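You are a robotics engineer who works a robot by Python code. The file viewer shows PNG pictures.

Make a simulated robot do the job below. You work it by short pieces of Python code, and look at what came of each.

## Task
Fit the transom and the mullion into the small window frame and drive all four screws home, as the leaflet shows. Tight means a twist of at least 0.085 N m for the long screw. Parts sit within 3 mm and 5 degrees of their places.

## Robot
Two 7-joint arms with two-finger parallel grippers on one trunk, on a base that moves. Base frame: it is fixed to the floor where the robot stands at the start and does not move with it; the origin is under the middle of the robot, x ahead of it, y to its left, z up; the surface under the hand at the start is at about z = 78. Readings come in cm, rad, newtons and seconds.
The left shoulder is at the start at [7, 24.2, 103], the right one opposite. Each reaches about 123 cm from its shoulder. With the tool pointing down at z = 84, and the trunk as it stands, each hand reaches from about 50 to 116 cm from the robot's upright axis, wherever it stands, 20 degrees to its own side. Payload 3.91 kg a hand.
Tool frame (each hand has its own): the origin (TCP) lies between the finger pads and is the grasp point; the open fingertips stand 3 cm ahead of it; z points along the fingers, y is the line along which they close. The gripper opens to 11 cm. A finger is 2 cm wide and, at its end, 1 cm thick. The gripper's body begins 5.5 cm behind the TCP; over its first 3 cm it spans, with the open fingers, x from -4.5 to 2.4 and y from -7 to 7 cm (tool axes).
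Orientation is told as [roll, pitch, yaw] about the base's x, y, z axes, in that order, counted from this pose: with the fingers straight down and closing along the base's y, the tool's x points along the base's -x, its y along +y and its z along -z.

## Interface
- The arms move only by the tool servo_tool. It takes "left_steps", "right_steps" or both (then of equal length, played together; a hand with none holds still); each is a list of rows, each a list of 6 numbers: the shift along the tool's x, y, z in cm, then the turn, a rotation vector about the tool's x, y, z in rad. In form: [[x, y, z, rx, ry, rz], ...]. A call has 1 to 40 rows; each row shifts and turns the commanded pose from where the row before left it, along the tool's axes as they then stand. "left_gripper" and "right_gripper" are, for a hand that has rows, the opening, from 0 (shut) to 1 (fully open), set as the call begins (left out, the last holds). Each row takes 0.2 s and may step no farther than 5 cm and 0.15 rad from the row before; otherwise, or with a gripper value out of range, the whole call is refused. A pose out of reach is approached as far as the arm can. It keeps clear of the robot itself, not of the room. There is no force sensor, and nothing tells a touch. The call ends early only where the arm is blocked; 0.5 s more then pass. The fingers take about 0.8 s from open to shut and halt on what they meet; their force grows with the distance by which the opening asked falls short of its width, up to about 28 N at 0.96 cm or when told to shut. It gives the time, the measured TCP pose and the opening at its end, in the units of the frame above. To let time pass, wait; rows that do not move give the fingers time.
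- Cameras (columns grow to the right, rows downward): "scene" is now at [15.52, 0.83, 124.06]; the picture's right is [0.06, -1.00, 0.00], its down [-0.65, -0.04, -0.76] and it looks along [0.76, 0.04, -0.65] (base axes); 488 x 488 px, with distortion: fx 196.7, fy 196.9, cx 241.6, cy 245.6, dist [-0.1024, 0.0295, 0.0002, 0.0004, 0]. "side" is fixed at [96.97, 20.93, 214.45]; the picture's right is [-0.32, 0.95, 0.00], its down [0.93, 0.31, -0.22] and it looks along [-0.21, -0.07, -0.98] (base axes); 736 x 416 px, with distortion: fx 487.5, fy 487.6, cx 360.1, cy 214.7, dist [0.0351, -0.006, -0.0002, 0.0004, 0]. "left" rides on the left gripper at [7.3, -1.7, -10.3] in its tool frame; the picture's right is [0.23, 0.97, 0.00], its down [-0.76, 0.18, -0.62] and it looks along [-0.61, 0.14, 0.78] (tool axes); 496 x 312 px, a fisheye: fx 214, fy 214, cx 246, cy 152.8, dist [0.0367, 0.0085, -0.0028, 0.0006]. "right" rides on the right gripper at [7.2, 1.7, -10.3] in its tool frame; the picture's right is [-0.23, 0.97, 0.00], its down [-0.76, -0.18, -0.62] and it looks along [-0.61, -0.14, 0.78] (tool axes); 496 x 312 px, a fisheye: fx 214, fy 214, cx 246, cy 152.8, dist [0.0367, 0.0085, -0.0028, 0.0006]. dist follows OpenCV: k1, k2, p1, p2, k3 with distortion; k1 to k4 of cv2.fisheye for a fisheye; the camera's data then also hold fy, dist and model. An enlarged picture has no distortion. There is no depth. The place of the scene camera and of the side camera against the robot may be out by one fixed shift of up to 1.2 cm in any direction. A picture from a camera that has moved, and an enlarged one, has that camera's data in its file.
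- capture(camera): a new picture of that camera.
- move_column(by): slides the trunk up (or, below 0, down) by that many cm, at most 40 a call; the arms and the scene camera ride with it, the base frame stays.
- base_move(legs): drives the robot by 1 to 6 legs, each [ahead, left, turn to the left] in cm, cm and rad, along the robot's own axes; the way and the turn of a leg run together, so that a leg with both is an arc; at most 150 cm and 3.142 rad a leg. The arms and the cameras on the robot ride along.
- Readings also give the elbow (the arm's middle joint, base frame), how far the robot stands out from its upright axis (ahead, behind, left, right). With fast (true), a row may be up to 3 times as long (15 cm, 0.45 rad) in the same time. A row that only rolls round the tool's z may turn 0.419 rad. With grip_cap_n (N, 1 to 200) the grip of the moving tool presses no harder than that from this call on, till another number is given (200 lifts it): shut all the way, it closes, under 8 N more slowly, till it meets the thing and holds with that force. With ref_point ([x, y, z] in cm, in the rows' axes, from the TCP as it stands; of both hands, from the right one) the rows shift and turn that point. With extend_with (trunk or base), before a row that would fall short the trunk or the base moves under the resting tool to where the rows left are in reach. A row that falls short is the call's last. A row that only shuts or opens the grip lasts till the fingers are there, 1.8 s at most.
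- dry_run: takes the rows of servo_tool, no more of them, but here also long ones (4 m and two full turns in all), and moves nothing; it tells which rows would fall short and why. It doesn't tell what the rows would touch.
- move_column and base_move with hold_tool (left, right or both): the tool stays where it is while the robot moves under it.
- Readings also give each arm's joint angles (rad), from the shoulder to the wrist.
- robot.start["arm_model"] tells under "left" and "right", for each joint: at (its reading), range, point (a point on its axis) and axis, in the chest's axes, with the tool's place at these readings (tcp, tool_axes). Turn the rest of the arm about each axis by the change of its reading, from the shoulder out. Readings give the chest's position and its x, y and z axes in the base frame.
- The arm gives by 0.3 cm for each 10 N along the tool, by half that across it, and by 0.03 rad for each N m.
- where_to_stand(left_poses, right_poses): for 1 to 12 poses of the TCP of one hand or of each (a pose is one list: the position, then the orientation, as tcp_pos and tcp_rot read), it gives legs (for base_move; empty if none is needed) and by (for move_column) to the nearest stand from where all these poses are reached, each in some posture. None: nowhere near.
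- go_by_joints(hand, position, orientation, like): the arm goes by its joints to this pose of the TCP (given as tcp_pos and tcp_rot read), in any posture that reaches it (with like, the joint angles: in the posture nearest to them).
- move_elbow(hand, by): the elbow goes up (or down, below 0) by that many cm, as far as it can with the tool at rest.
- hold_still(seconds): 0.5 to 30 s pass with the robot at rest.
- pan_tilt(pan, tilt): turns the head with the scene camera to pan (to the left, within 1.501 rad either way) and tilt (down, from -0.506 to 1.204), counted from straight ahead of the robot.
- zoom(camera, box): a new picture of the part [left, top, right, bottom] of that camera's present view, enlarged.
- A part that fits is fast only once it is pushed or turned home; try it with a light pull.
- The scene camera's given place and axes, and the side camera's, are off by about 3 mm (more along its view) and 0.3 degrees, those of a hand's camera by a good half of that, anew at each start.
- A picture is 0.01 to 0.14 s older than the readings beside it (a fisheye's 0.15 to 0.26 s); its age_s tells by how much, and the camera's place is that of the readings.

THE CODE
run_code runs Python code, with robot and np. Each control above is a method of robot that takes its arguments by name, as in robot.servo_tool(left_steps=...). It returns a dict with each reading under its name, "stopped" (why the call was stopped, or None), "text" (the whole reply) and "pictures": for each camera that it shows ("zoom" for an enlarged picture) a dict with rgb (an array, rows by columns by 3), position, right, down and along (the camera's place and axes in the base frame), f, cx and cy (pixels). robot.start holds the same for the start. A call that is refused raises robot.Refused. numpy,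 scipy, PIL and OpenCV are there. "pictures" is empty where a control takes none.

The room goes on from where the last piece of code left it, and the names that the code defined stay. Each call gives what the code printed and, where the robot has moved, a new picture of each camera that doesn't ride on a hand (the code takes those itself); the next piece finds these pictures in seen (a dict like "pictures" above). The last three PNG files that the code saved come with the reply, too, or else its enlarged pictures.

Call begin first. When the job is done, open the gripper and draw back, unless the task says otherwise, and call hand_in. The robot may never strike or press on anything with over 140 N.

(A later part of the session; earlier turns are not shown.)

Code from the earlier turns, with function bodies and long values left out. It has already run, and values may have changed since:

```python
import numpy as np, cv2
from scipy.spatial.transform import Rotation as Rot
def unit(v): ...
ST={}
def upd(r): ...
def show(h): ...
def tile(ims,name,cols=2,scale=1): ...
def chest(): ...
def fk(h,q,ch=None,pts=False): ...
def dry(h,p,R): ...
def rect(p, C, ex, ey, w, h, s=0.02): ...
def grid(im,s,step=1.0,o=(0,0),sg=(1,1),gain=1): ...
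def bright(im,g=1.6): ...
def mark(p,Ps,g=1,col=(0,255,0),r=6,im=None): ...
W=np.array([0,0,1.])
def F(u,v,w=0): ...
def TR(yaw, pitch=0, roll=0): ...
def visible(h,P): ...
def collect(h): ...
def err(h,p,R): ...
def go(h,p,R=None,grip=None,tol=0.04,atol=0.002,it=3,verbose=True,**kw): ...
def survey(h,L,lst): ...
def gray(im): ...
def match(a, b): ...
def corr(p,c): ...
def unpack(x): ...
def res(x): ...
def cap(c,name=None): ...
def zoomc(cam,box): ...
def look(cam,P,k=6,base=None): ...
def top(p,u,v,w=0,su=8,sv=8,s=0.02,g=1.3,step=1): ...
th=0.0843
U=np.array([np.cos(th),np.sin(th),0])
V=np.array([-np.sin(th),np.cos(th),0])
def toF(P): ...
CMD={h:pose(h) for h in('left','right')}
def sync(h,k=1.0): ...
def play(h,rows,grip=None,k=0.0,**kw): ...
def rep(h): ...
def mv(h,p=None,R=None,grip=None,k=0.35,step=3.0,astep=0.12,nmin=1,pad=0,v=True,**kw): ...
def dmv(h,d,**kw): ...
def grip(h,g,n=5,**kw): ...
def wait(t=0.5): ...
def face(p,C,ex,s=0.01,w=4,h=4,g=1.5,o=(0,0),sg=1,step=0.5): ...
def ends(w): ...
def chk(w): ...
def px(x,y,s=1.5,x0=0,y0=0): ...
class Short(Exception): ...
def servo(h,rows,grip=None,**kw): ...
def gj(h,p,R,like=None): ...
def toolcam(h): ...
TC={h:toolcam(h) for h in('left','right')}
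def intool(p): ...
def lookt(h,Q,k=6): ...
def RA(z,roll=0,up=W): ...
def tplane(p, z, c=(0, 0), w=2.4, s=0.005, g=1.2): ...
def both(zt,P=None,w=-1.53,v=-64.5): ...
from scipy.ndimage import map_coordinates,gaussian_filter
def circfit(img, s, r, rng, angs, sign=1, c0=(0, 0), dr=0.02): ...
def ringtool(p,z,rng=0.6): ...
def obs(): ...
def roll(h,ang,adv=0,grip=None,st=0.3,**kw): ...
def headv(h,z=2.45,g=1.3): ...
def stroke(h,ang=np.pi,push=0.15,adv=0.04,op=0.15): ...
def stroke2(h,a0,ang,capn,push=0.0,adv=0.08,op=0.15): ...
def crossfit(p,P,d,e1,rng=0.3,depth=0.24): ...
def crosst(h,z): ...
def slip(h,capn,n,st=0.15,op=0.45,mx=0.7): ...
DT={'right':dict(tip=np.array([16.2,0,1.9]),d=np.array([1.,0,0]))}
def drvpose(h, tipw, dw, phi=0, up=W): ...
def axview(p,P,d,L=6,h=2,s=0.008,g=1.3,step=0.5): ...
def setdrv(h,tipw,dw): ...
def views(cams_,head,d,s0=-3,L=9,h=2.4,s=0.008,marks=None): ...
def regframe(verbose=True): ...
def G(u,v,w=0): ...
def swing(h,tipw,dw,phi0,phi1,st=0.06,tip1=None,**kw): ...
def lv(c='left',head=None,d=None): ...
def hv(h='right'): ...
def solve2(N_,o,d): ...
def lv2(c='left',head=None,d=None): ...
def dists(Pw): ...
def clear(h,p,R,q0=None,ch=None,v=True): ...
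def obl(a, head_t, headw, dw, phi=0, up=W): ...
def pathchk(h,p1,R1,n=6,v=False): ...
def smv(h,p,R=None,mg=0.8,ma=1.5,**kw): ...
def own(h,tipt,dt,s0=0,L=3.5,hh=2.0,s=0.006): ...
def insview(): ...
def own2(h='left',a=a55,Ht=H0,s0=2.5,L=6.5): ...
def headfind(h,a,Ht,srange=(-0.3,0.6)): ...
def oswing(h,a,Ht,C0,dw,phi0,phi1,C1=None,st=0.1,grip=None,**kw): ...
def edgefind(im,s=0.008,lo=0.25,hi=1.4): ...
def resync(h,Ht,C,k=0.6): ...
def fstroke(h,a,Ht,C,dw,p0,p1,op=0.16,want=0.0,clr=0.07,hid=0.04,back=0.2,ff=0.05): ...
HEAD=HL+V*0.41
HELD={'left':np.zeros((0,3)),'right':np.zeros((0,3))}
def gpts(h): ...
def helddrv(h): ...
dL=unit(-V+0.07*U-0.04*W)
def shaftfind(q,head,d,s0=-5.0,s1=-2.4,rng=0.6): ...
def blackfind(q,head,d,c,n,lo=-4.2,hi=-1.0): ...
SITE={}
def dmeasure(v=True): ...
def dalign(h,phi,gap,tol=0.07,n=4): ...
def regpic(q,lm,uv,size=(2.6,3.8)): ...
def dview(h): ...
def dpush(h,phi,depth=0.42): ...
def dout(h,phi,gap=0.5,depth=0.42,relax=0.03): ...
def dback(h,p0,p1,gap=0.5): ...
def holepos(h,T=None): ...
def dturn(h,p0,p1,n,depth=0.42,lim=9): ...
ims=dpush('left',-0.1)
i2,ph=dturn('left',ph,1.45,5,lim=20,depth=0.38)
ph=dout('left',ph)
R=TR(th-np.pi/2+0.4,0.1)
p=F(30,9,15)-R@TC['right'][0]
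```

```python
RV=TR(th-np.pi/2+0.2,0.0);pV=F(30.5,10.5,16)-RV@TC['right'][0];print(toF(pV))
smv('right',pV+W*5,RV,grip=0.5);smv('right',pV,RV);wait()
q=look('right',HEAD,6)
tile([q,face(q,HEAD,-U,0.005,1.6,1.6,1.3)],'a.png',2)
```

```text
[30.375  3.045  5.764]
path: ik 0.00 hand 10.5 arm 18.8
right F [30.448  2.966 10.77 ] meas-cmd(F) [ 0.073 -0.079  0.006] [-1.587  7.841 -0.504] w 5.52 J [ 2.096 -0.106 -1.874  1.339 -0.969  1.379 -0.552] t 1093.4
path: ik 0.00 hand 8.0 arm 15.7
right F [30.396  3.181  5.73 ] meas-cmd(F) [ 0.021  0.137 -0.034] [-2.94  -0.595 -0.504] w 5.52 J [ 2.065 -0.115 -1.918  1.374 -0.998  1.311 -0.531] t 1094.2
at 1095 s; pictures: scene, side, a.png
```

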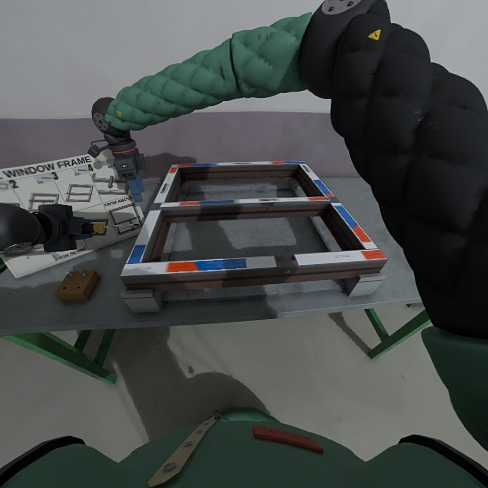

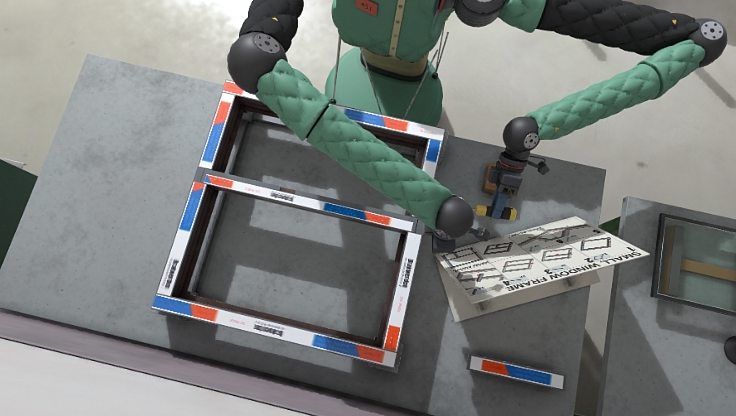

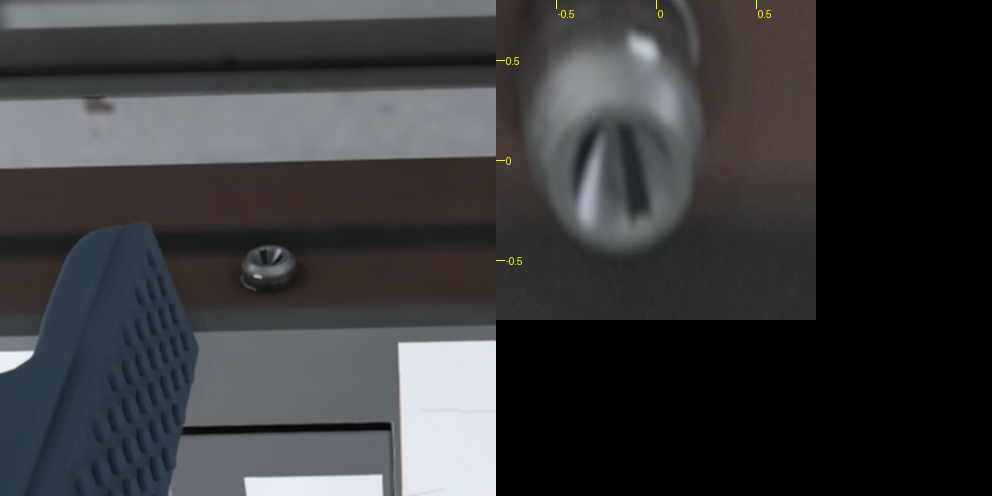

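```python
smv('right',pV+W*6,RV,grip=0);smv('right',F(31,-0.5,10),TR(th))
sync('left',0.7)
p,R=drvpose('left',HEAD-dL*1.0,dL,0.9);helddrv('left');smv('left',p,R,k=0,mg=0.5)
dback('left',0.9,-0.1,0.9)
i0=dalign('left',-0.1,0.35)
def depthnow():
    S_=SITE;q=regpic(look(S_['cams'][0],S_['head']-S_['d']*1.0,6),*S_['reg'])
    off,sc,n=shaftfind(q,S_['head'],S_['d'],-3.4,-1.8)
    return blackfind(q,S_['head'],S_['d'],off,n,-2.2,-0.9)+1.58,off
def dturn(h,p0,p1,n,depth=0.42,lim=20,want=0.2):
    S_=SITE;d=S_['d'];ims=[];h0=holepos(h);print(np.round(h0,1))
    for a,b in zip(np.linspace(p0,p1,n+1)[:-1],np.linspace(p0,p1,n+1)[1:]):
        swing(h,S_['head']+d*depth,d,a,b,0.05);wait();ims.append(dview(h));hp=holepos(h);p,R=CMD[h];e,ar=err(h,p,R);dn,off=depthnow()
        print('phi %.2f'%b,'hole',np.round(np.array(hp)-h0,1),'w',ST[h+'_grip_width'],'lag %.1f'%(1000*ar@d),'ax %.2f'%(e@d),'tip %.2f off %.2f'%(dn,off),'cmd %.2f'%depth)
        if abs(hp[0]-h0[0])>lim: print('slip');break
        if e@d<want-0.05: depth+=0.04
    SITE['depth']=depth
    return ims,b
ims=dpush('left',-0.1);i2,ph=dturn('left',-0.1,1.45,11)
tile(ims+i2,'a.png',3,0.8)
```

```text
path: ik 0.00 hand 8.5 arm 16.3
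right F [30.179  2.989 11.72 ] meas-cmd(F) [-0.196 -0.056 -0.044] [ 2.94   0.595 -0.504] w 0.0 J [ 2.115 -0.106 -1.88   1.339 -0.951  1.375 -0.559] t 1095.8
path: ik 0.00 hand 10.7 arm 15.3
right F [30.969 -0.61   9.85 ] meas-cmd(F) [-0.031 -0.11  -0.15 ] [ 4.006 -2.993  3.706] w 0.0 J [ 1.967 -0.014 -1.728  1.403 -1.159  1.477 -1.861] t 1098.8
path: ik 0.00 hand 2.2 arm 13.7
left F [25.    16.393  0.69 ] meas-cmd(F) [ 0.017 -0.08  -0.095] [-4.36   2.973  2.189] w 3.17 J [ 1.244  1.541 -1.206  2.381  0.81  -1.107 -0.449] t 1099.9
left F [27.429 16.759  1.69 ] meas-cmd(F) [0.151 0.16  0.063] [ 5.261  4.433 -1.982] w 3.17 J [ 1.442  1.251 -1.232  1.948  1.705 -1.829 -0.695] t 1103.5
off [ 0.096 -0.184] ax -1.10 e [ 0.161  0.024 -0.318]
off [-0.008 -0.016] ax -0.36 e [-0.005  0.    -0.016]
left F [27.242 15.26   1.88 ] meas-cmd(F) [ 0.015  0.211 -0.017] [4.089 6.364 4.952] w 3.17 J [ 1.443  1.232 -1.227  1.957  1.71  -1.833 -0.661] t 1107.4
[  0.5 213.2 232.5  76. ]
phi 0.04 hole [ 0.   2.6  0.  -7. ] w 3.17 lag 3.9 ax 0.17 tip 0.25 off 0.02 cmd 0.42
phi 0.18 hole [  1.    8.4   2.5 -11. ] w 3.17 lag 4.0 ax 0.17 tip 0.25 off 0.01 cmd 0.42
phi 0.32 hole [ -1.5   5.8   3.  -12. ] w 3.17 lag 2.7 ax -0.02 tip 0.25 off -0.02 cmd 0.42
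phi 0.46 hole [ -2.    4.8   4.5 -16. ] w 3.17 lag 5.5 ax 0.03 tip 0.25 off -0.03 cmd 0.46
phi 0.60 hole [ -2.    5.4   5.5 -20. ] w 3.17 lag 5.0 ax 0.16 tip 0.25 off -0.04 cmd 0.50
phi 0.75 hole [ -2.5   9.1   8.  -26. ] w 3.17 lag 6.0 ax 0.05 tip 0.24 off -0.03 cmd 0.50
phi 0.89 hole [ -1.   20.4   8.  -26. ] w 3.17 lag 8.4 ax 0.10 tip 0.24 off -0.06 cmd 0.54
phi 1.03 hole [  0.5  18.3  10.  -28. ] w 3.17 lag 10.3 ax 0.08 tip 0.29 off -0.06 cmd 0.58
phi 1.17 hole [  0.   17.8  11.5 -28. ] w 3.17 lag 2.9 ax 0.09 tip 0.33 off -0.03 cmd 0.62
phi 1.31 hole [  0.   17.8   7.5 -33. ] w 3.17 lag 3.6 ax 0.06 tip 0.31 off -0.04 cmd 0.66
phi 1.45 hole [  1.5  16.6  10.5 -35. ] w 3.17 lag 5.5 ax 0.20 tip 0.31 off -0.03 cmd 0.70
at 1123 s; pictures: scene, side, a.png
```

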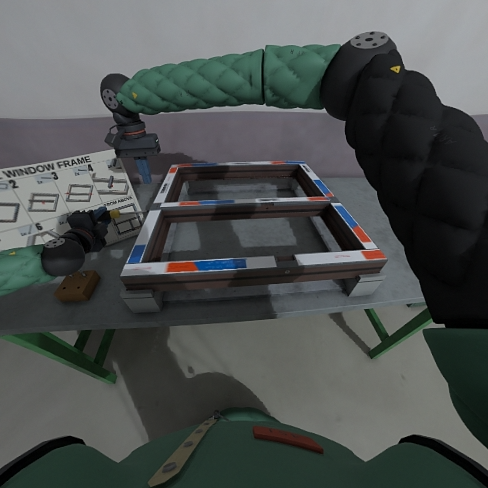

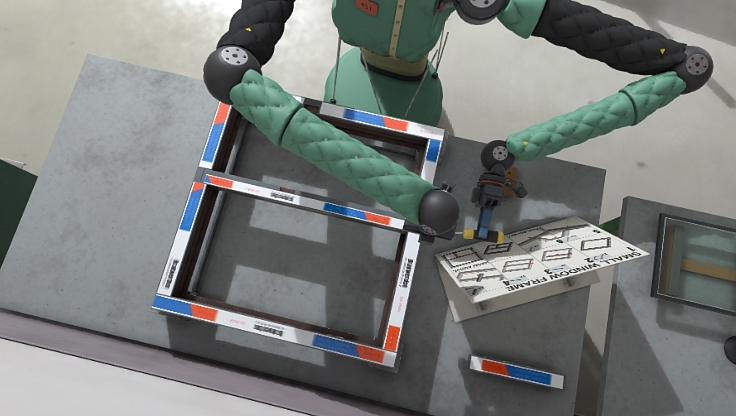

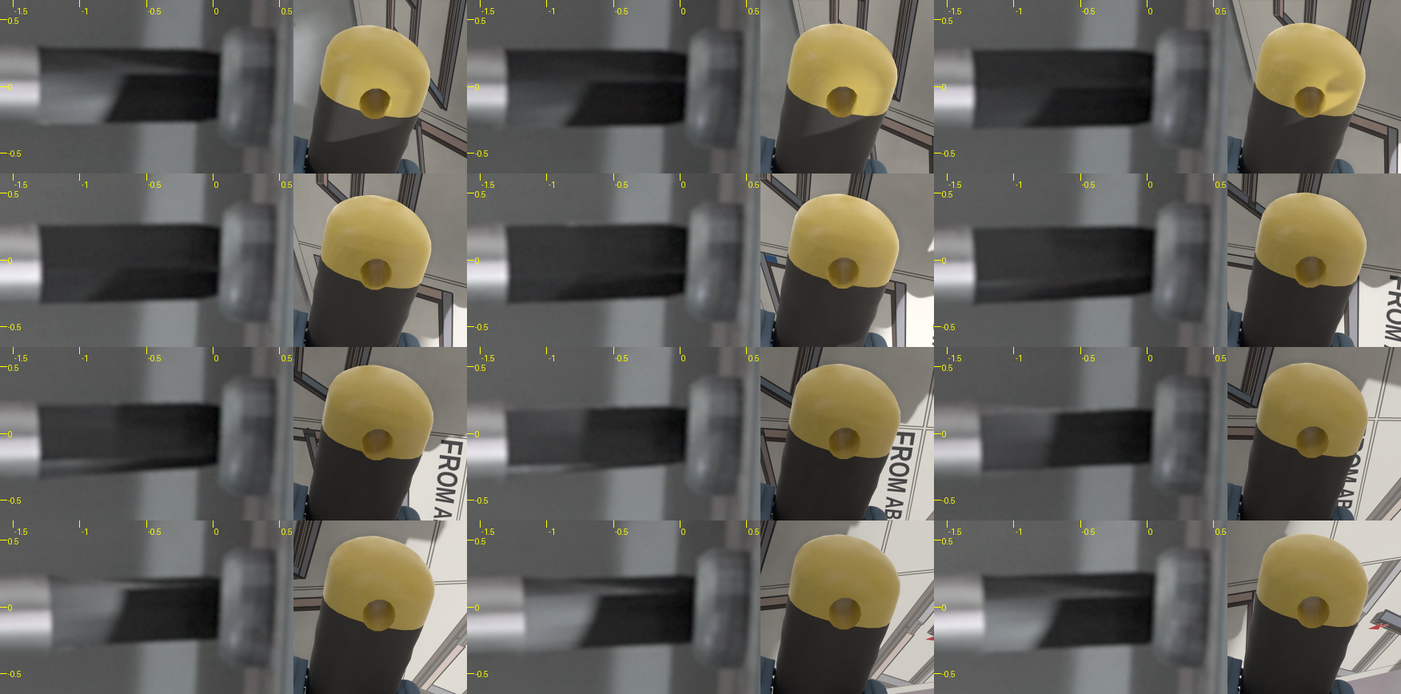

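```python
ph=dout('left',ph,depth=SITE['depth'],gap=0.3);dback('left',ph,-0.16,0.3)
i0=dalign('left',-0.16,0.35)
ims=dpush('left',-0.16,0.5);print(depthnow())
i2,ph=dturn('left',-0.16,0.44,5,depth=0.5,want=0.2)
tile(ims+i2,'a.png',3)
```

```text
left F [27.497 16.021  1.98 ] meas-cmd(F) [0.157 0.142 0.069] [1.741 3.191 4.596] w 3.17 J [ 1.429  1.222 -1.204  1.918  1.745 -1.881 -0.672] t 1129.8
off [0.272 0.272] ax -0.86 e [0.243 0.01  0.169]
off [ 0.04 -0.56] ax -0.38 e [ 0.197  0.045 -0.781]
off [0.   0.44] ax -0.32 e [-0.118 -0.032  0.591]
off [ 0.024 -0.472] ax -0.28 e [ 0.155  0.037 -0.652]
left F [27.115 14.819  2.35 ] meas-cmd(F) [ 0.113  0.29  -0.014] [1.822 2.198 7.629] w 3.17 J [ 1.431  1.21  -1.196  1.932  1.754 -1.888 -0.642] t 1136.9
(np.float64(0.3900000000000001), np.float64(-0.007999999999999452))
[  2.  215.4 241.5  39. ]
phi -0.04 hole [-1.  -2.1 -0.5 -3. ] w 3.17 lag 3.3 ax 0.12 tip 0.39 off -0.06 cmd 0.50
phi 0.08 hole [-1.  -1.  -1.5 -9. ] w 3.17 lag 5.1 ax 0.10 tip 0.40 off -0.11 cmd 0.54
phi 0.20 hole [ -2.   -2.5  -2.5 -12. ] w 3.17 lag 4.0 ax 0.29 tip 0.40 off -0.09 cmd 0.58
phi 0.32 hole [  0.5  -3.   -2.5 -16. ] w 3.17 lag 5.0 ax 0.23 tip 0.40 off -0.10 cmd 0.58
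phi 0.44 hole [ -1.   -5.1  -5.5 -19. ] w 3.17 lag 8.0 ax 0.21 tip 0.40 off -0.12 cmd 0.58
at 1144 s; pictures: scene, side, a.png
```

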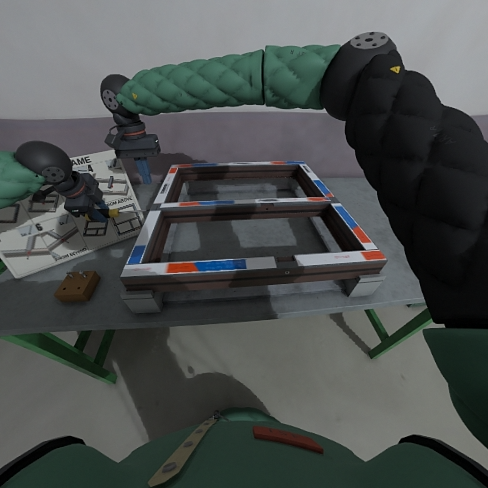

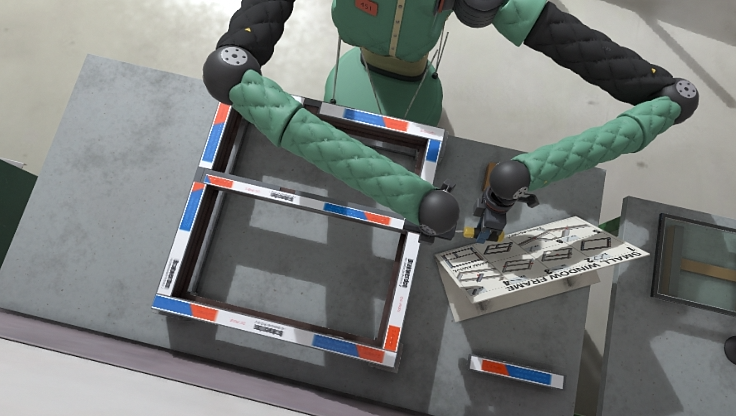

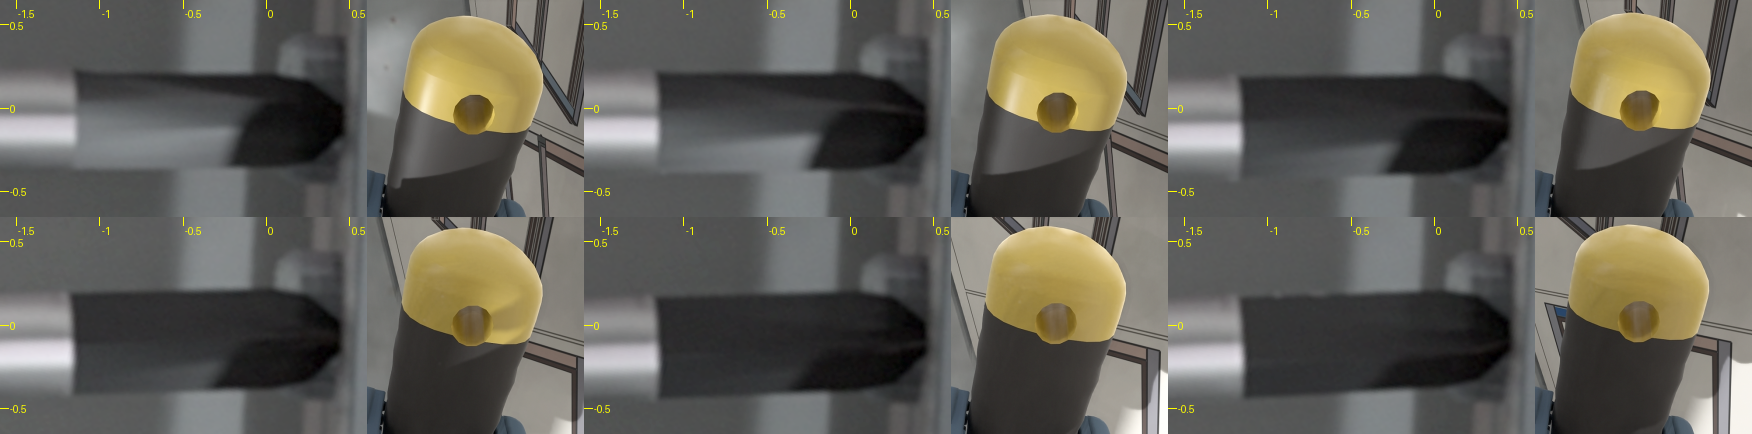

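```python
p,R=drvpose('left',HEAD-dL*0.7,dL,ph);mv('left',p,R,k=0,step=0.3,pad=1);wait()
ims,N_=views(['right','scene'],HEAD,dL,-3,9,2.8,0.01,marks=[G(25.76,-0.3),G(30.12,-0.3)])
tile(ims,'a.png',1);print(DT['left'])
```

```text
left F [25.406 15.736  1.78 ] meas-cmd(F) [ 0.365  0.118 -0.024] [1.764 1.877 1.43 ] w 3.17 J [ 1.335  1.408 -1.148  2.229  1.309 -1.459 -0.634] t 1145.8
right n [0.978 0.06  0.201] cam [23.552  0.976 20.12 ]
scene n [0.533 0.003 0.846] cam [-26.949 -24.153  33.144]
{'tip': array([-14.605,   0.574,   4.397]), 'd': array([-0.997,  0.   ,  0.075])}
at 1146 s; pictures: scene, side, a.png
```

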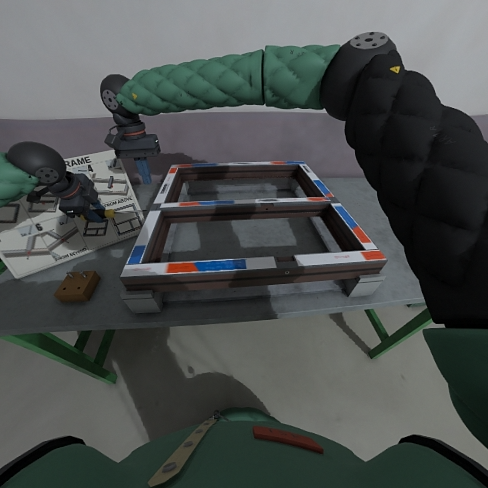

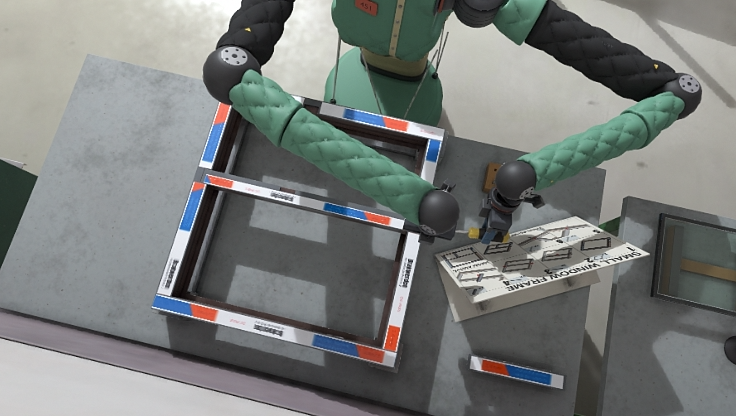

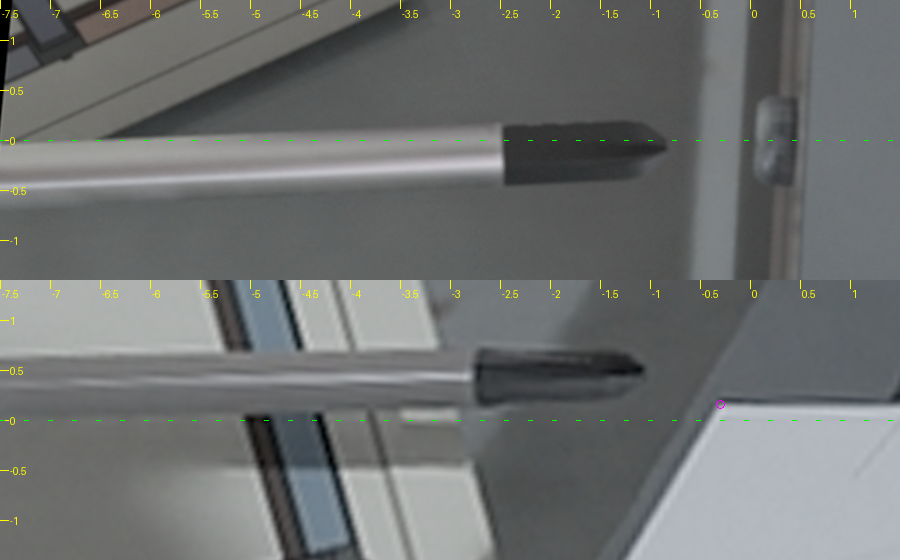

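```python
sync('left')
setdrv('left',HEAD+solve2(N_,(-0.07,0.47),dL)-dL*0.95,dL+solve2(N_,(0.042,0.013),dL))
dL=unit(-V+0.045*U-0.025*W);SITE['d']=dL;helddrv('left')
p,R=drvpose('left',HEAD-dL*0.6,dL,-0.12);clear('left',p,R)
p,R=drvpose('left',HEAD-dL*0.6,dL,0.44);clear('left',p,R);mv('left',p,R,k=0,step=0.4)
def shaftfind(q,head,d,s0=-5.0,s1=-2.4,rng=0.42):
    d=unit(d);n=unit(np.cross(d,head-q['position']))
    if n[2]<-0.5 or (abs(n[2])<=0.5 and np.dot(n,U+V*0.5)<0): n=-n
    s=0.008;im=rect(q,head+d*(s0+s1)/2,d,-n,s1-s0,2.2,s)
    f=gaussian_filter(np.log(im.astype(float)+15),(1.5,3,0));gy=np.minimum(np.linalg.norm(np.gradient(f,axis=0),axis=2),0.08)
    cs=np.arange(-rng,rng,0.008);y=np.round(len(gy)//2-cs/s).astype(int);k=int(round(0.29/s))
    sc=np.sqrt(gy[y-k]*gy[y+k]).mean(1);j=sc.argmax();return cs[j],sc[j],n
SITE['sr']={'scene':(-5.5,-1.3),'right':(-4.0,-1.5)}
dback('left',0.44,-0.12,0.5)
i0=dalign('left',-0.12,0.35);tile(i0,'a.png',2)
```

```text
{'tip': array([-14.523,   0.352,   3.448]), 'd': array([-0.994,  0.035,  0.104])}
q [ 1.378  1.227 -1.192  1.912  1.718 -1.805 -0.764] e0.00 hand leaf 1.1 arm leaf 7.5
q [ 1.31   1.395 -1.162  2.176  1.327 -1.386 -0.726] e0.00 hand leaf 1.8 arm leaf 15.4
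left F [26.537 15.58   0.61 ] meas-cmd(F) [-0.139 -0.047 -0.034] [3.902 2.824 3.689] w 3.17 J [ 1.314  1.405 -1.152  2.199  1.33  -1.398 -0.714] t 1147.6
left F [27.546 15.646  0.75 ] meas-cmd(F) [-0.193 -0.028  0.025] [0.153 6.477 1.806] w 3.17 J [ 1.398  1.241 -1.197  1.937  1.731 -1.808 -0.749] t 1150.2
off [-0.068 -0.164] ax -0.54 e [-0.034  0.003 -0.172]
off [0.052 0.02 ] ax -0.36 e [ 0.055  0.003 -0.011]
at 1151 s; pictures: scene, side, a.png
```

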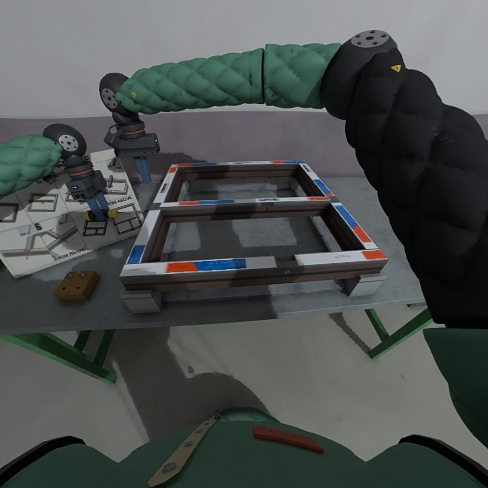

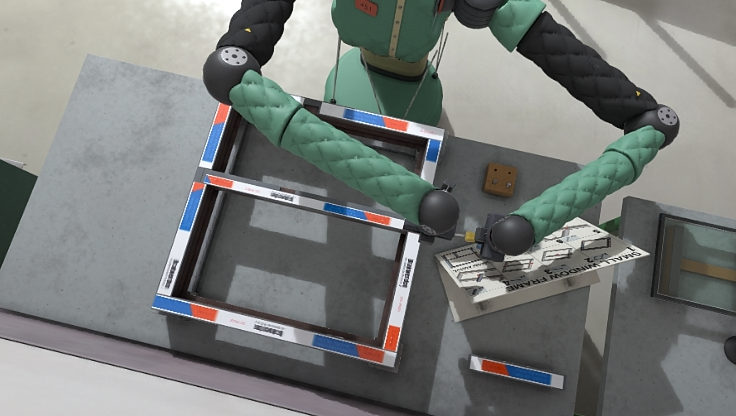

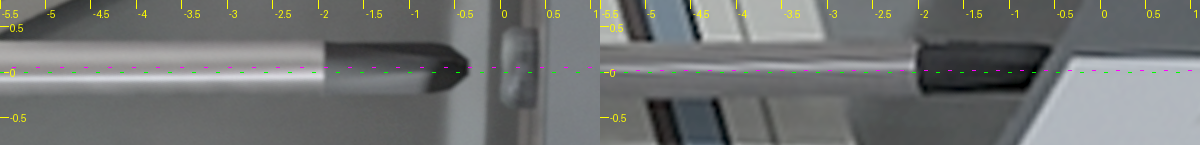

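```python
ims=dpush('left',-0.12,0.52);print(depthnow())
i2,ph=dturn('left',-0.12,0.48,5,depth=0.52,want=0.2)
tile(ims+i2,'a.png',3)
```

```text
left F [27.627 14.946  0.95 ] meas-cmd(F) [-0.15   0.341  0.071] [6.193 4.632 3.984] w 3.16 J [ 1.401  1.227 -1.196  1.941  1.731 -1.815 -0.726] t 1153.5
(np.float64(0.27), np.float64(0.03600000000000042))
[  0. 211. 234.  19.]
phi 0.00 hole [ 1.   3.2  2.  -6. ] w 3.17 lag 10.8 ax 0.24 tip 0.29 off 0.04 cmd 0.52
phi 0.12 hole [-0.5 21.2  3.5 -8. ] w 3.18 lag 5.8 ax 0.20 tip 0.33 off 0.01 cmd 0.52
phi 0.24 hole [ 2.  23.8  4.  -9. ] w 3.17 lag 5.3 ax 0.15 tip 0.33 off 0.06 cmd 0.52
phi 0.36 hole [  6.5   3.7   6.  -10. ] w 3.17 lag 1.2 ax 0.19 tip 0.33 off 0.04 cmd 0.56
phi 0.48 hole [  0.5  12.4   8.  -17. ] w 3.14 lag 6.2 ax 0.16 tip 0.32 off 0.05 cmd 0.56
at 1161 s; pictures: scene, side, a.png
```

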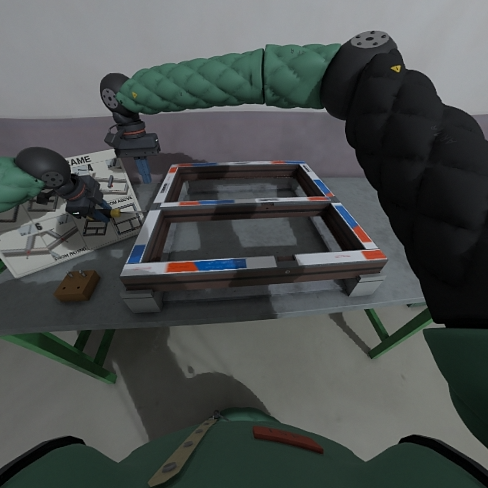

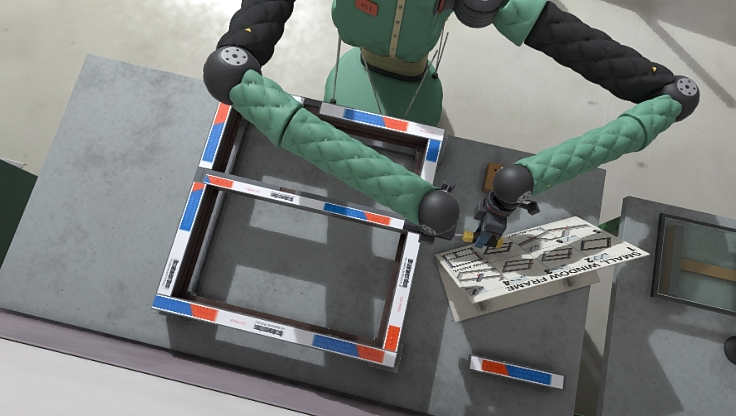

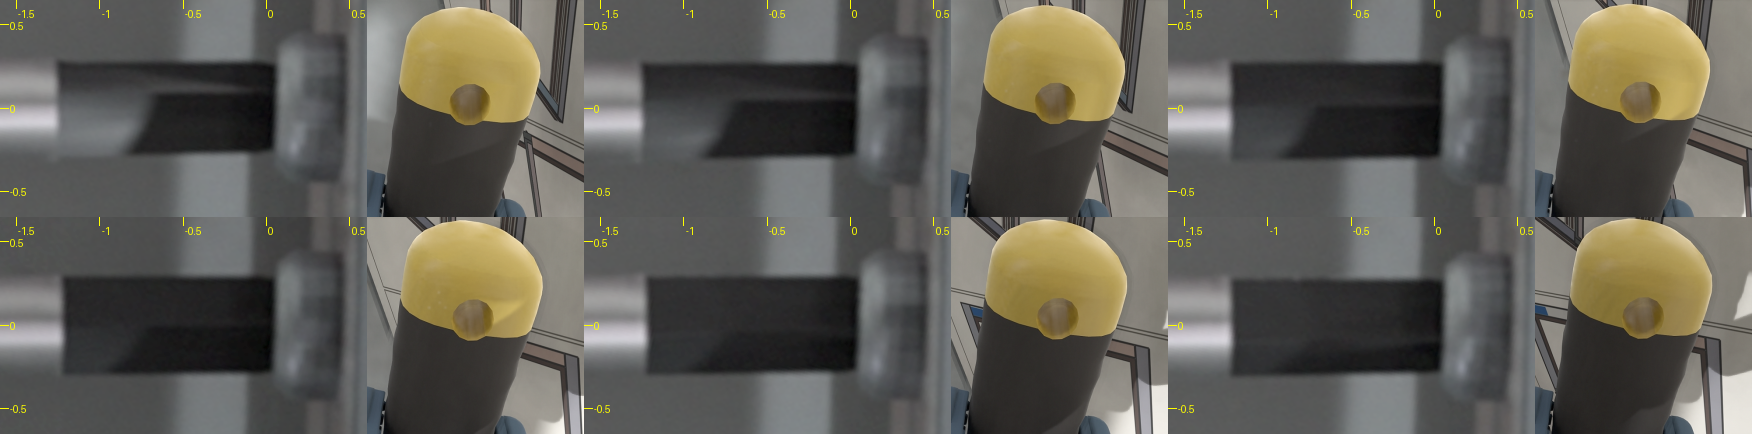

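```python
BT=[5.0,0,0.5]
def holepos(h):
    q=lookt(h,BT,6);im=q['rgb'].astype(np.float32)
    yel=((im[...,0]-im[...,2])/(im[...,0]+im[...,2]+1)>0.22).astype(np.uint8)
    nl,lab,st,cen=cv2.connectedComponentsWithStats(yel);k=1+st[1:,4].argmax();x,y,w,hh=st[k,:4]
    g=gaussian_filter(np.log(gray(q['rgb'])+10),1.5);mag=np.minimum(np.hypot(*np.gradient(g)),0.02);an=np.arange(0,6.28,0.15)
    X,Y=np.meshgrid(np.arange(x+40,x+w-40,1.5),np.arange(y+hh*0.55,y+hh,1.5))
    sc=np.max([map_coordinates(mag,[Y[...,None]+r*np.sin(an),X[...,None]+r*np.cos(an)],order=1).mean(-1) for r in(39,42,45)],axis=0)
    j=np.unravel_index(sc.argmax(),sc.shape)
    return X[j]-(x+w/2),Y[j]-y,x+w/2,y
def dview(h):
    S_=SITE;c=S_['cams'][0];a=lv2(c,S_['head'],S_['d'])
    b=cv2.resize(bright(lookt(h,BT,6),1.3),(217,217),interpolation=cv2.INTER_AREA)
    return np.hstack([a,b])
i2,ph=dturn('left',ph,1.44,8,depth=SITE['depth'],want=0.2,lim=18)
tile(i2,'a.png',3)
```

```text
[  3.5 215.  211.5 123. ]
phi 0.60 hole [ 3.  0.  1. -5.] w 3.14 lag 4.7 ax 0.02 tip 0.33 off 0.06 cmd 0.56
phi 0.72 hole [ 4.5  1.6  2.  -7. ] w 3.18 lag 1.2 ax 0.04 tip 0.33 off 0.05 cmd 0.60
phi 0.84 hole [ 4.5  0.6  5.  -7. ] w 3.18 lag 4.7 ax 0.14 tip 0.33 off 0.07 cmd 0.64
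phi 0.96 hole [  6.5   0.6   6.  -10. ] w 3.22 lag 5.1 ax 0.17 tip 0.33 off 0.06 cmd 0.68
phi 1.08 hole [ 12.   -0.9   5.5 -15. ] w 3.17 lag 2.9 ax 0.08 tip 0.33 off 0.07 cmd 0.68
phi 1.20 hole [ 15.5   0.6   8.5 -18. ] w 3.24 lag 3.4 ax 0.14 tip 0.32 off 0.08 cmd 0.72
phi 1.32 hole [ 29.    0.6  10.  -25. ] w 3.27 lag 4.7 ax 0.12 tip 0.33 off 0.08 cmd 0.76
slip
at 1171 s; pictures: scene, side, a.png
```

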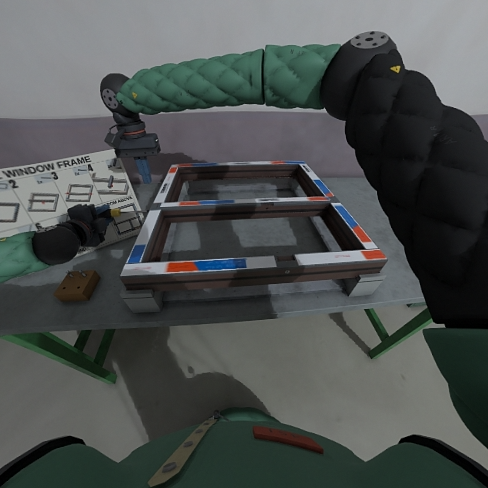

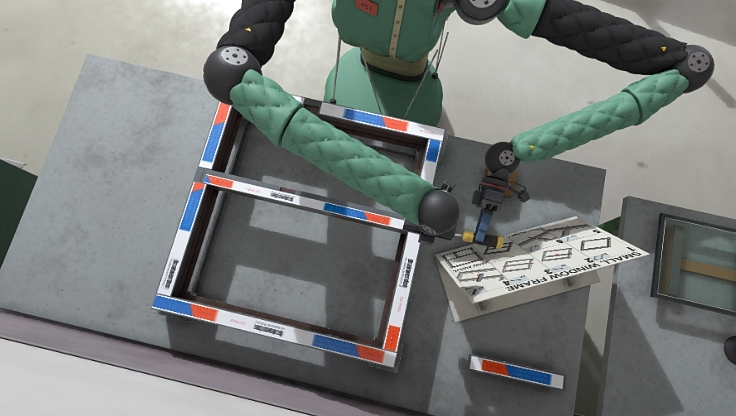

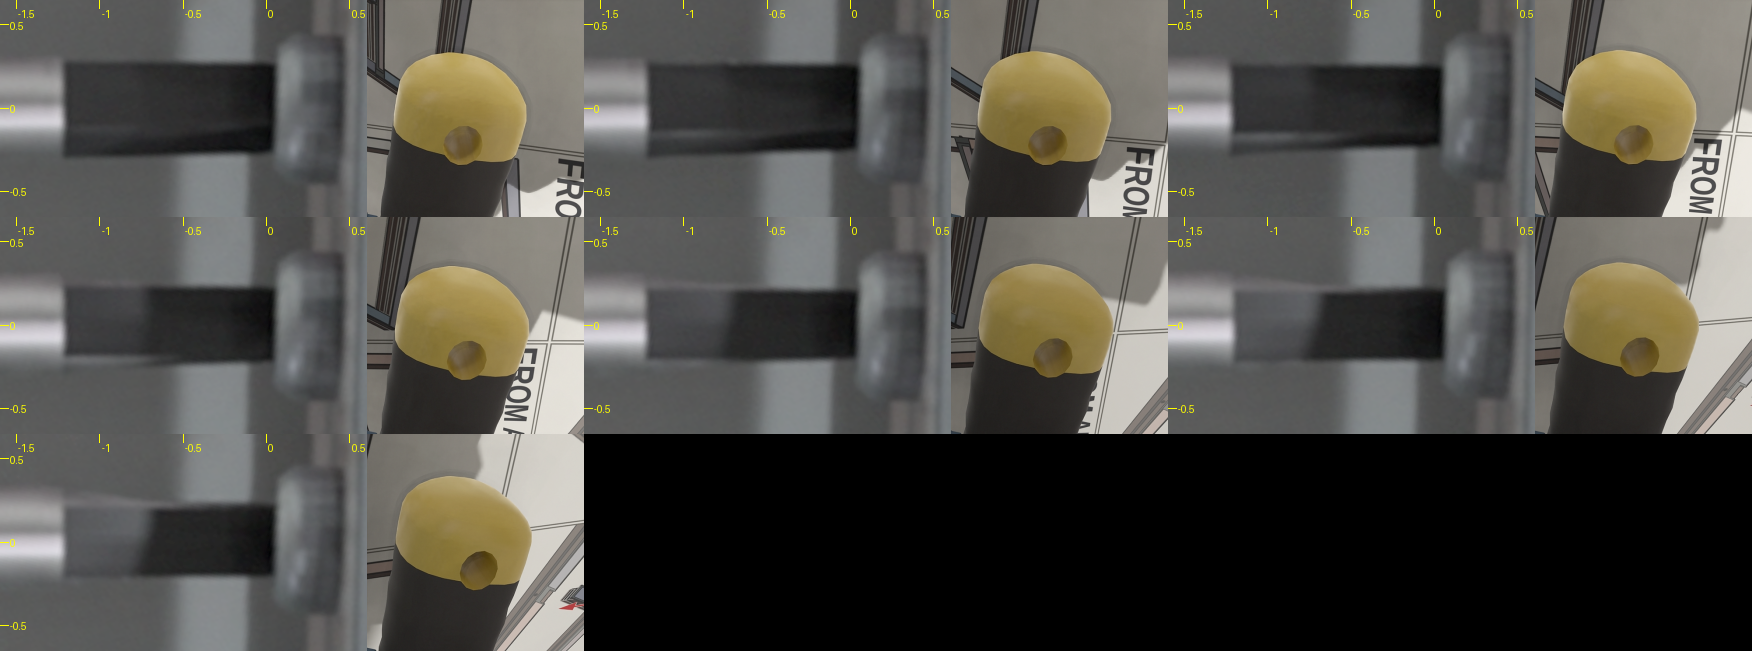

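```python
i3,ph=dturn('left',ph,1.46,2,depth=SITE['depth']-0.03,want=0.1,lim=40)
tile(i2[-1:]+i3,'a.png',3)
```

```text
[ 32.5 215.6 221.5  98. ]
phi 1.39 hole [ 6.5  3.4  0.  -3. ] w 3.31 lag 0.7 ax 0.13 tip 0.32 off 0.09 cmd 0.73
phi 1.46 hole [18.  -3.2  1.  -6. ] w 3.31 lag 6.4 ax 0.00 tip 0.33 off 0.12 cmd 0.73
at 1174 s; pictures: scene, side, a.png
```

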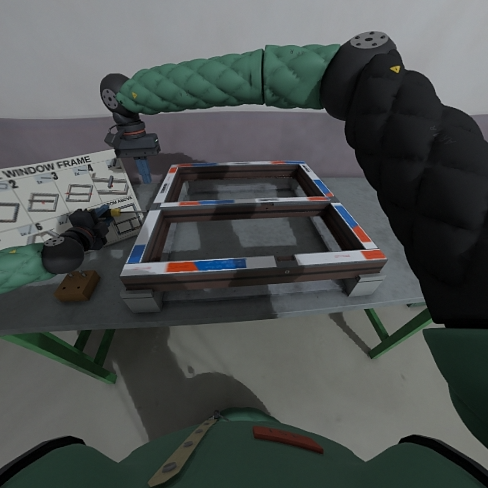

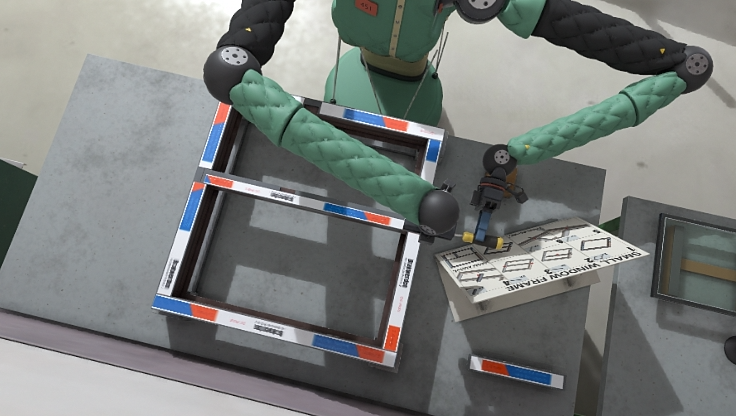

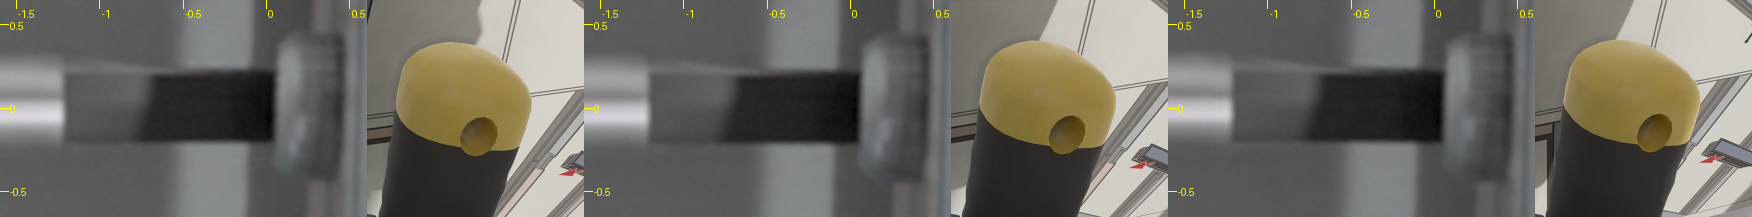

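```python
ph=dout('left',ph,depth=SITE['depth'],gap=0.3,relax=0.02);dback('left',ph,0.8,0.4)
ims,N_=views(['right','scene'],HEAD,dL,-3,9,2.8,0.01,marks=[G(25.76,-0.3),G(30.12,-0.3)])
tile(ims,'a.png',1)
smv('right',F(28,-30,17),TR(th));smv('right',F(22,-72,16),TR(th-0.6))
```

```text
left F [25.957 15.609  0.41 ] meas-cmd(F) [0.023 0.054 0.019] [ 1.035  1.634 -1.373] w 3.31 J [ 1.171  1.506 -1.101  2.332  0.965 -1.119 -0.583] t 1179.1
right n [0.979 0.039 0.201] cam [23.561  0.965 20.12 ]
scene n [0.53  0.003 0.848] cam [-26.989 -24.149  32.935]
path: ik 0.00 hand 14.9 arm 18.2
right F [ 27.97  -30.042  17.07 ] meas-cmd(F) [-0.03  -0.042  0.07 ] [ 4.003 -2.997  1.706] w 0.0 J [ 2.068  0.506 -1.728  1.778 -1.136  1.564 -1.988] t 1181.8
path: ik 0.00 hand 21.7 arm 22.1
right F [ 21.772 -72.16   16.   ] meas-cmd(F) [-0.228 -0.16  -0.   ] [-4.639  5.611 -3.293] w 0.0 J [ 2.185  1.154 -1.881  1.876 -1.269  1.744 -1.915] t 1185.4
at 1185 s; pictures: scene, side, a.png
```

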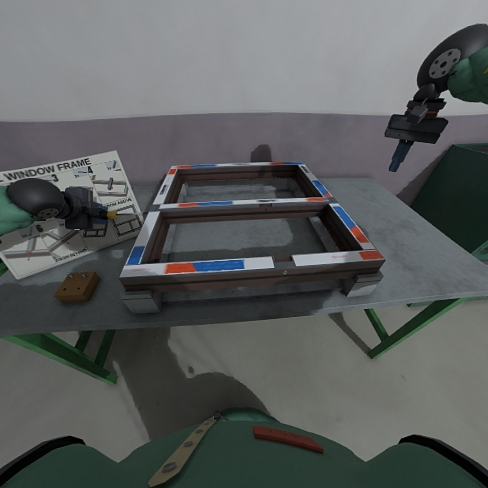

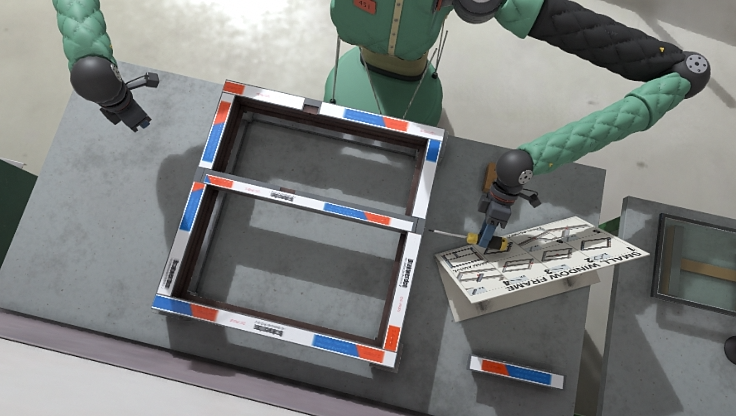

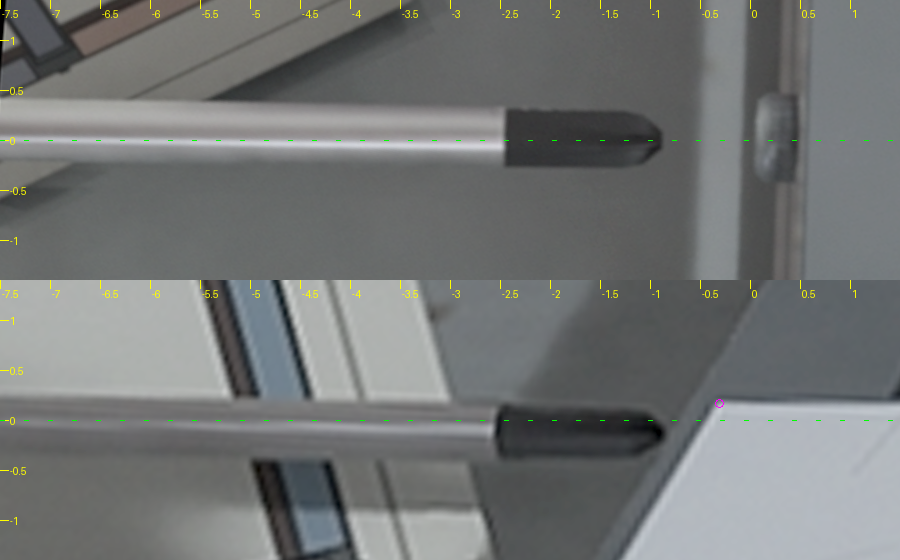

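```python
sync('left',0.7)
setdrv('left',HEAD+solve2(N_,(0.0,-0.14),dL)-dL*0.88,dL+solve2(N_,(-0.018,-0.008),dL));helddrv('left')
p,R=CMD['left'];smv('left',p-U*5+W*3+V*0.5,R,step=1.5,mg=0.5);smv('left',p-U*5+W*14,R)
dd=unit(-V-0.075*W)
p,R=drvpose('left',F(46,-42,10),dd,0);smv('left',F(25,-5,15),R)
r=upd(robot.move_elbow(hand='left',by=10));sync('left',0.5)
smv('left',p,R)
p,R=drvpose('left',F(46,-42,-10.5),dd,0);smv('left',p,R,step=2,mg=0.3)
p,R=drvpose('left',F(46,-42,-12.3),dd,0);print(toF(p));clear('left',p,R);mv('left',p,R,step=0.5,k=0);wait()
grip('left',0.5,6,grip_cap_n=200);HELD['left']=np.zeros((0,3))
dmv('left',(0,0,24),k=0.3)
b=cap('side');MS=[look('side',F(57,v,-7.5),6,b) for v in(21,42)]
tile([top(MS[0],57,21,-7.55,9,9),top(MS[1],57,42,-7.55,9,9)],'a.png',2)
```

```text
{'tip': array([-14.216,   0.278,   3.773]), 'd': array([-0.996,  0.025,  0.088])}
path: ik 0.00 hand 2.1 arm 15.0
left F [20.994 16.019  3.4  ] meas-cmd(F) [ 0.071 -0.084 -0.025] [ 0.566 -0.324 -0.096] w 3.31 J [ 1.182  1.606 -1.058  2.416  1.042 -1.119 -0.588] t 1187.2
path: ik 0.00 hand 7.3 arm 18.9
left F [20.866 15.698 14.47 ] meas-cmd(F) [-0.056  0.096  0.045] [ 0.566 -0.324 -0.096] w 3.31 J [ 1.297  1.539 -0.89   2.367  1.255 -1.321 -0.677] t 1188.5
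path: ik 0.00 hand 10.5 arm 12.4
left F [24.981 -4.972 15.07 ] meas-cmd(F) [-0.019  0.028  0.07 ] [-5.198 -4.548  2.956] w 3.31 J [ 1.74   0.941 -1.318  2.016  1.831 -1.852 -0.382] t 1190.7
path: ik 0.00 hand 10.3 arm 16.0
left F [ 46.204 -27.679  13.53 ] meas-cmd(F) [ 0.121  0.055 -0.059] [-0.175 -3.669  2.931] w 3.31 J [ 1.962  0.394 -1.78   1.353  1.929 -1.578 -0.586] t 1195.5
path: ik 0.00 hand 1.4 arm 10.0
left F [ 46.174 -27.677  -6.9  ] meas-cmd(F) [0.091 0.058 0.011] [-0.175 -3.669  2.931] w 3.31 J [ 1.778  0.41  -1.869  1.435  1.787 -1.367 -0.534] t 1198.6
[ 46.083 -27.734  -8.711]
q [ 1.747  0.401 -1.877  1.406  1.782 -1.351 -0.554] e0.00 hand table 0.0 arm transom 8.6
left F [ 46.125 -27.542  -8.65 ] meas-cmd(F) [0.042 0.192 0.061] [-0.991  3.358 -7.161] w 3.31 J [ 1.765  0.408 -1.88   1.431  1.787 -1.353 -0.545] t 1199.9
left width 5.49
left F [ 46.022 -27.574  15.28 ] meas-cmd(F) [-0.061  0.161 -0.009] [ 1.005  3.301 -5.158] w 5.49 J [ 1.967  0.391 -1.759  1.339  1.936 -1.609 -0.593] t 1204.8
at 1205 s; pictures: scene, side, a.png
```

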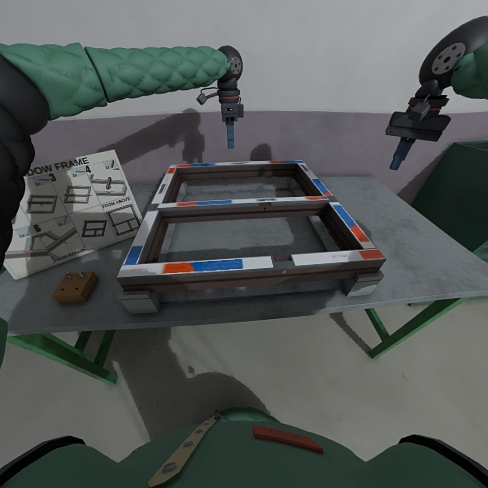

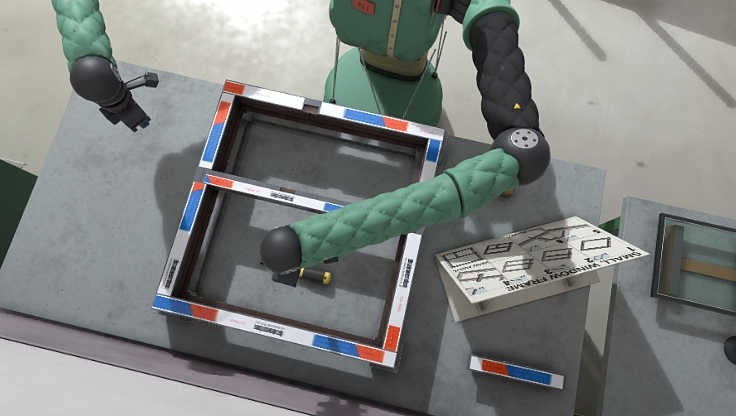

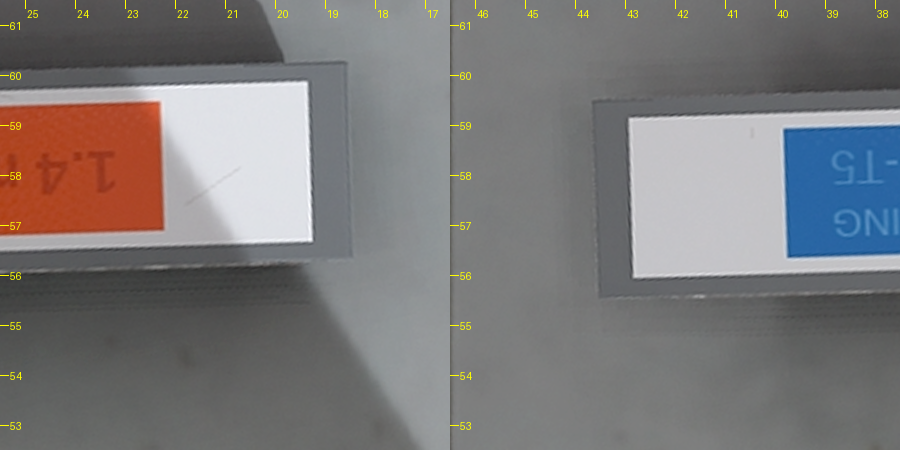

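```python
MC=F(57.93,31.05,-7.55);myaw=th+np.arctan2(0.75,25.1)
def bestposture(h,p,R,ch,q0,n=14):
    out=[]
    for j3 in np.linspace(-2.5,-0.6,n):
        q=np.array(q0,float);q[2]=j3;q[0]=0.25-j3
        q,e,g,a=clear(h,p,R,q,ch,v=False)
        if e<0.05: out.append((round(a,1),round(g,1),q,fk(h,q,ch,pts=True)[2][3]))
    out.sort(key=lambda x:-x[0]);return out[0] if out else None
c0,C0=chest()
for sh in([0,0,0],[0,0,12],[0,0,20],[5,0,15],[0,15,15],[0,25,15],[0,25,25]):
    print(sh,bestposture('left',MC+W*0.3,TR(myaw-np.pi/2),(c0+sh,C0),[1.8,0.8,-1.6,0.8,1.8,-1.5,-1.0]))
```

```text
[0, 0, 0] (np.float64(-2.8), np.float64(11.0), array([ 1.897,  0.753, -2.358,  0.906,  2.124, -1.305, -1.475]), array([ 46.999,  58.769, 114.006]))
[0, 0, 12] (np.float64(-0.2), np.float64(11.0), array([ 1.751,  0.728, -2.371,  0.864,  2.157, -1.173, -1.498]), array([ 48.959,  57.785, 120.206]))
[0, 0, 20] (np.float64(1.3), np.float64(11.0), array([ 1.643,  0.684, -2.397,  0.788,  2.223, -1.094, -1.542]), array([ 50.642,  55.997, 123.675]))
[5, 0, 15] (np.float64(2.0), np.float64(11.0), array([ 1.802,  0.816, -2.422,  1.061,  2.098, -1.084, -1.416]), array([ 50.518,  61.443, 124.458]))
[0, 15, 15] (np.float64(3.1), np.float64(11.0), array([ 1.771,  0.659, -2.363,  1.08 ,  2.08 , -1.084, -1.229]), array([ 51.058,  69.786, 124.497]))
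[0, 25, 15] (np.float64(4.9), np.float64(11.0), array([ 1.788,  0.58 , -2.36 ,  1.165,  2.06 , -1.058, -1.077]), array([ 53.197,  76.191, 125.741]))
[0, 25, 25] (np.float64(6.2), np.float64(11.0), array([ 1.648,  0.543, -2.347,  1.074,  2.048, -0.976, -1.101]), array([ 54.791,  74.435, 129.309]))
at 1205 s; pictures: none, as the robot has not moved
```

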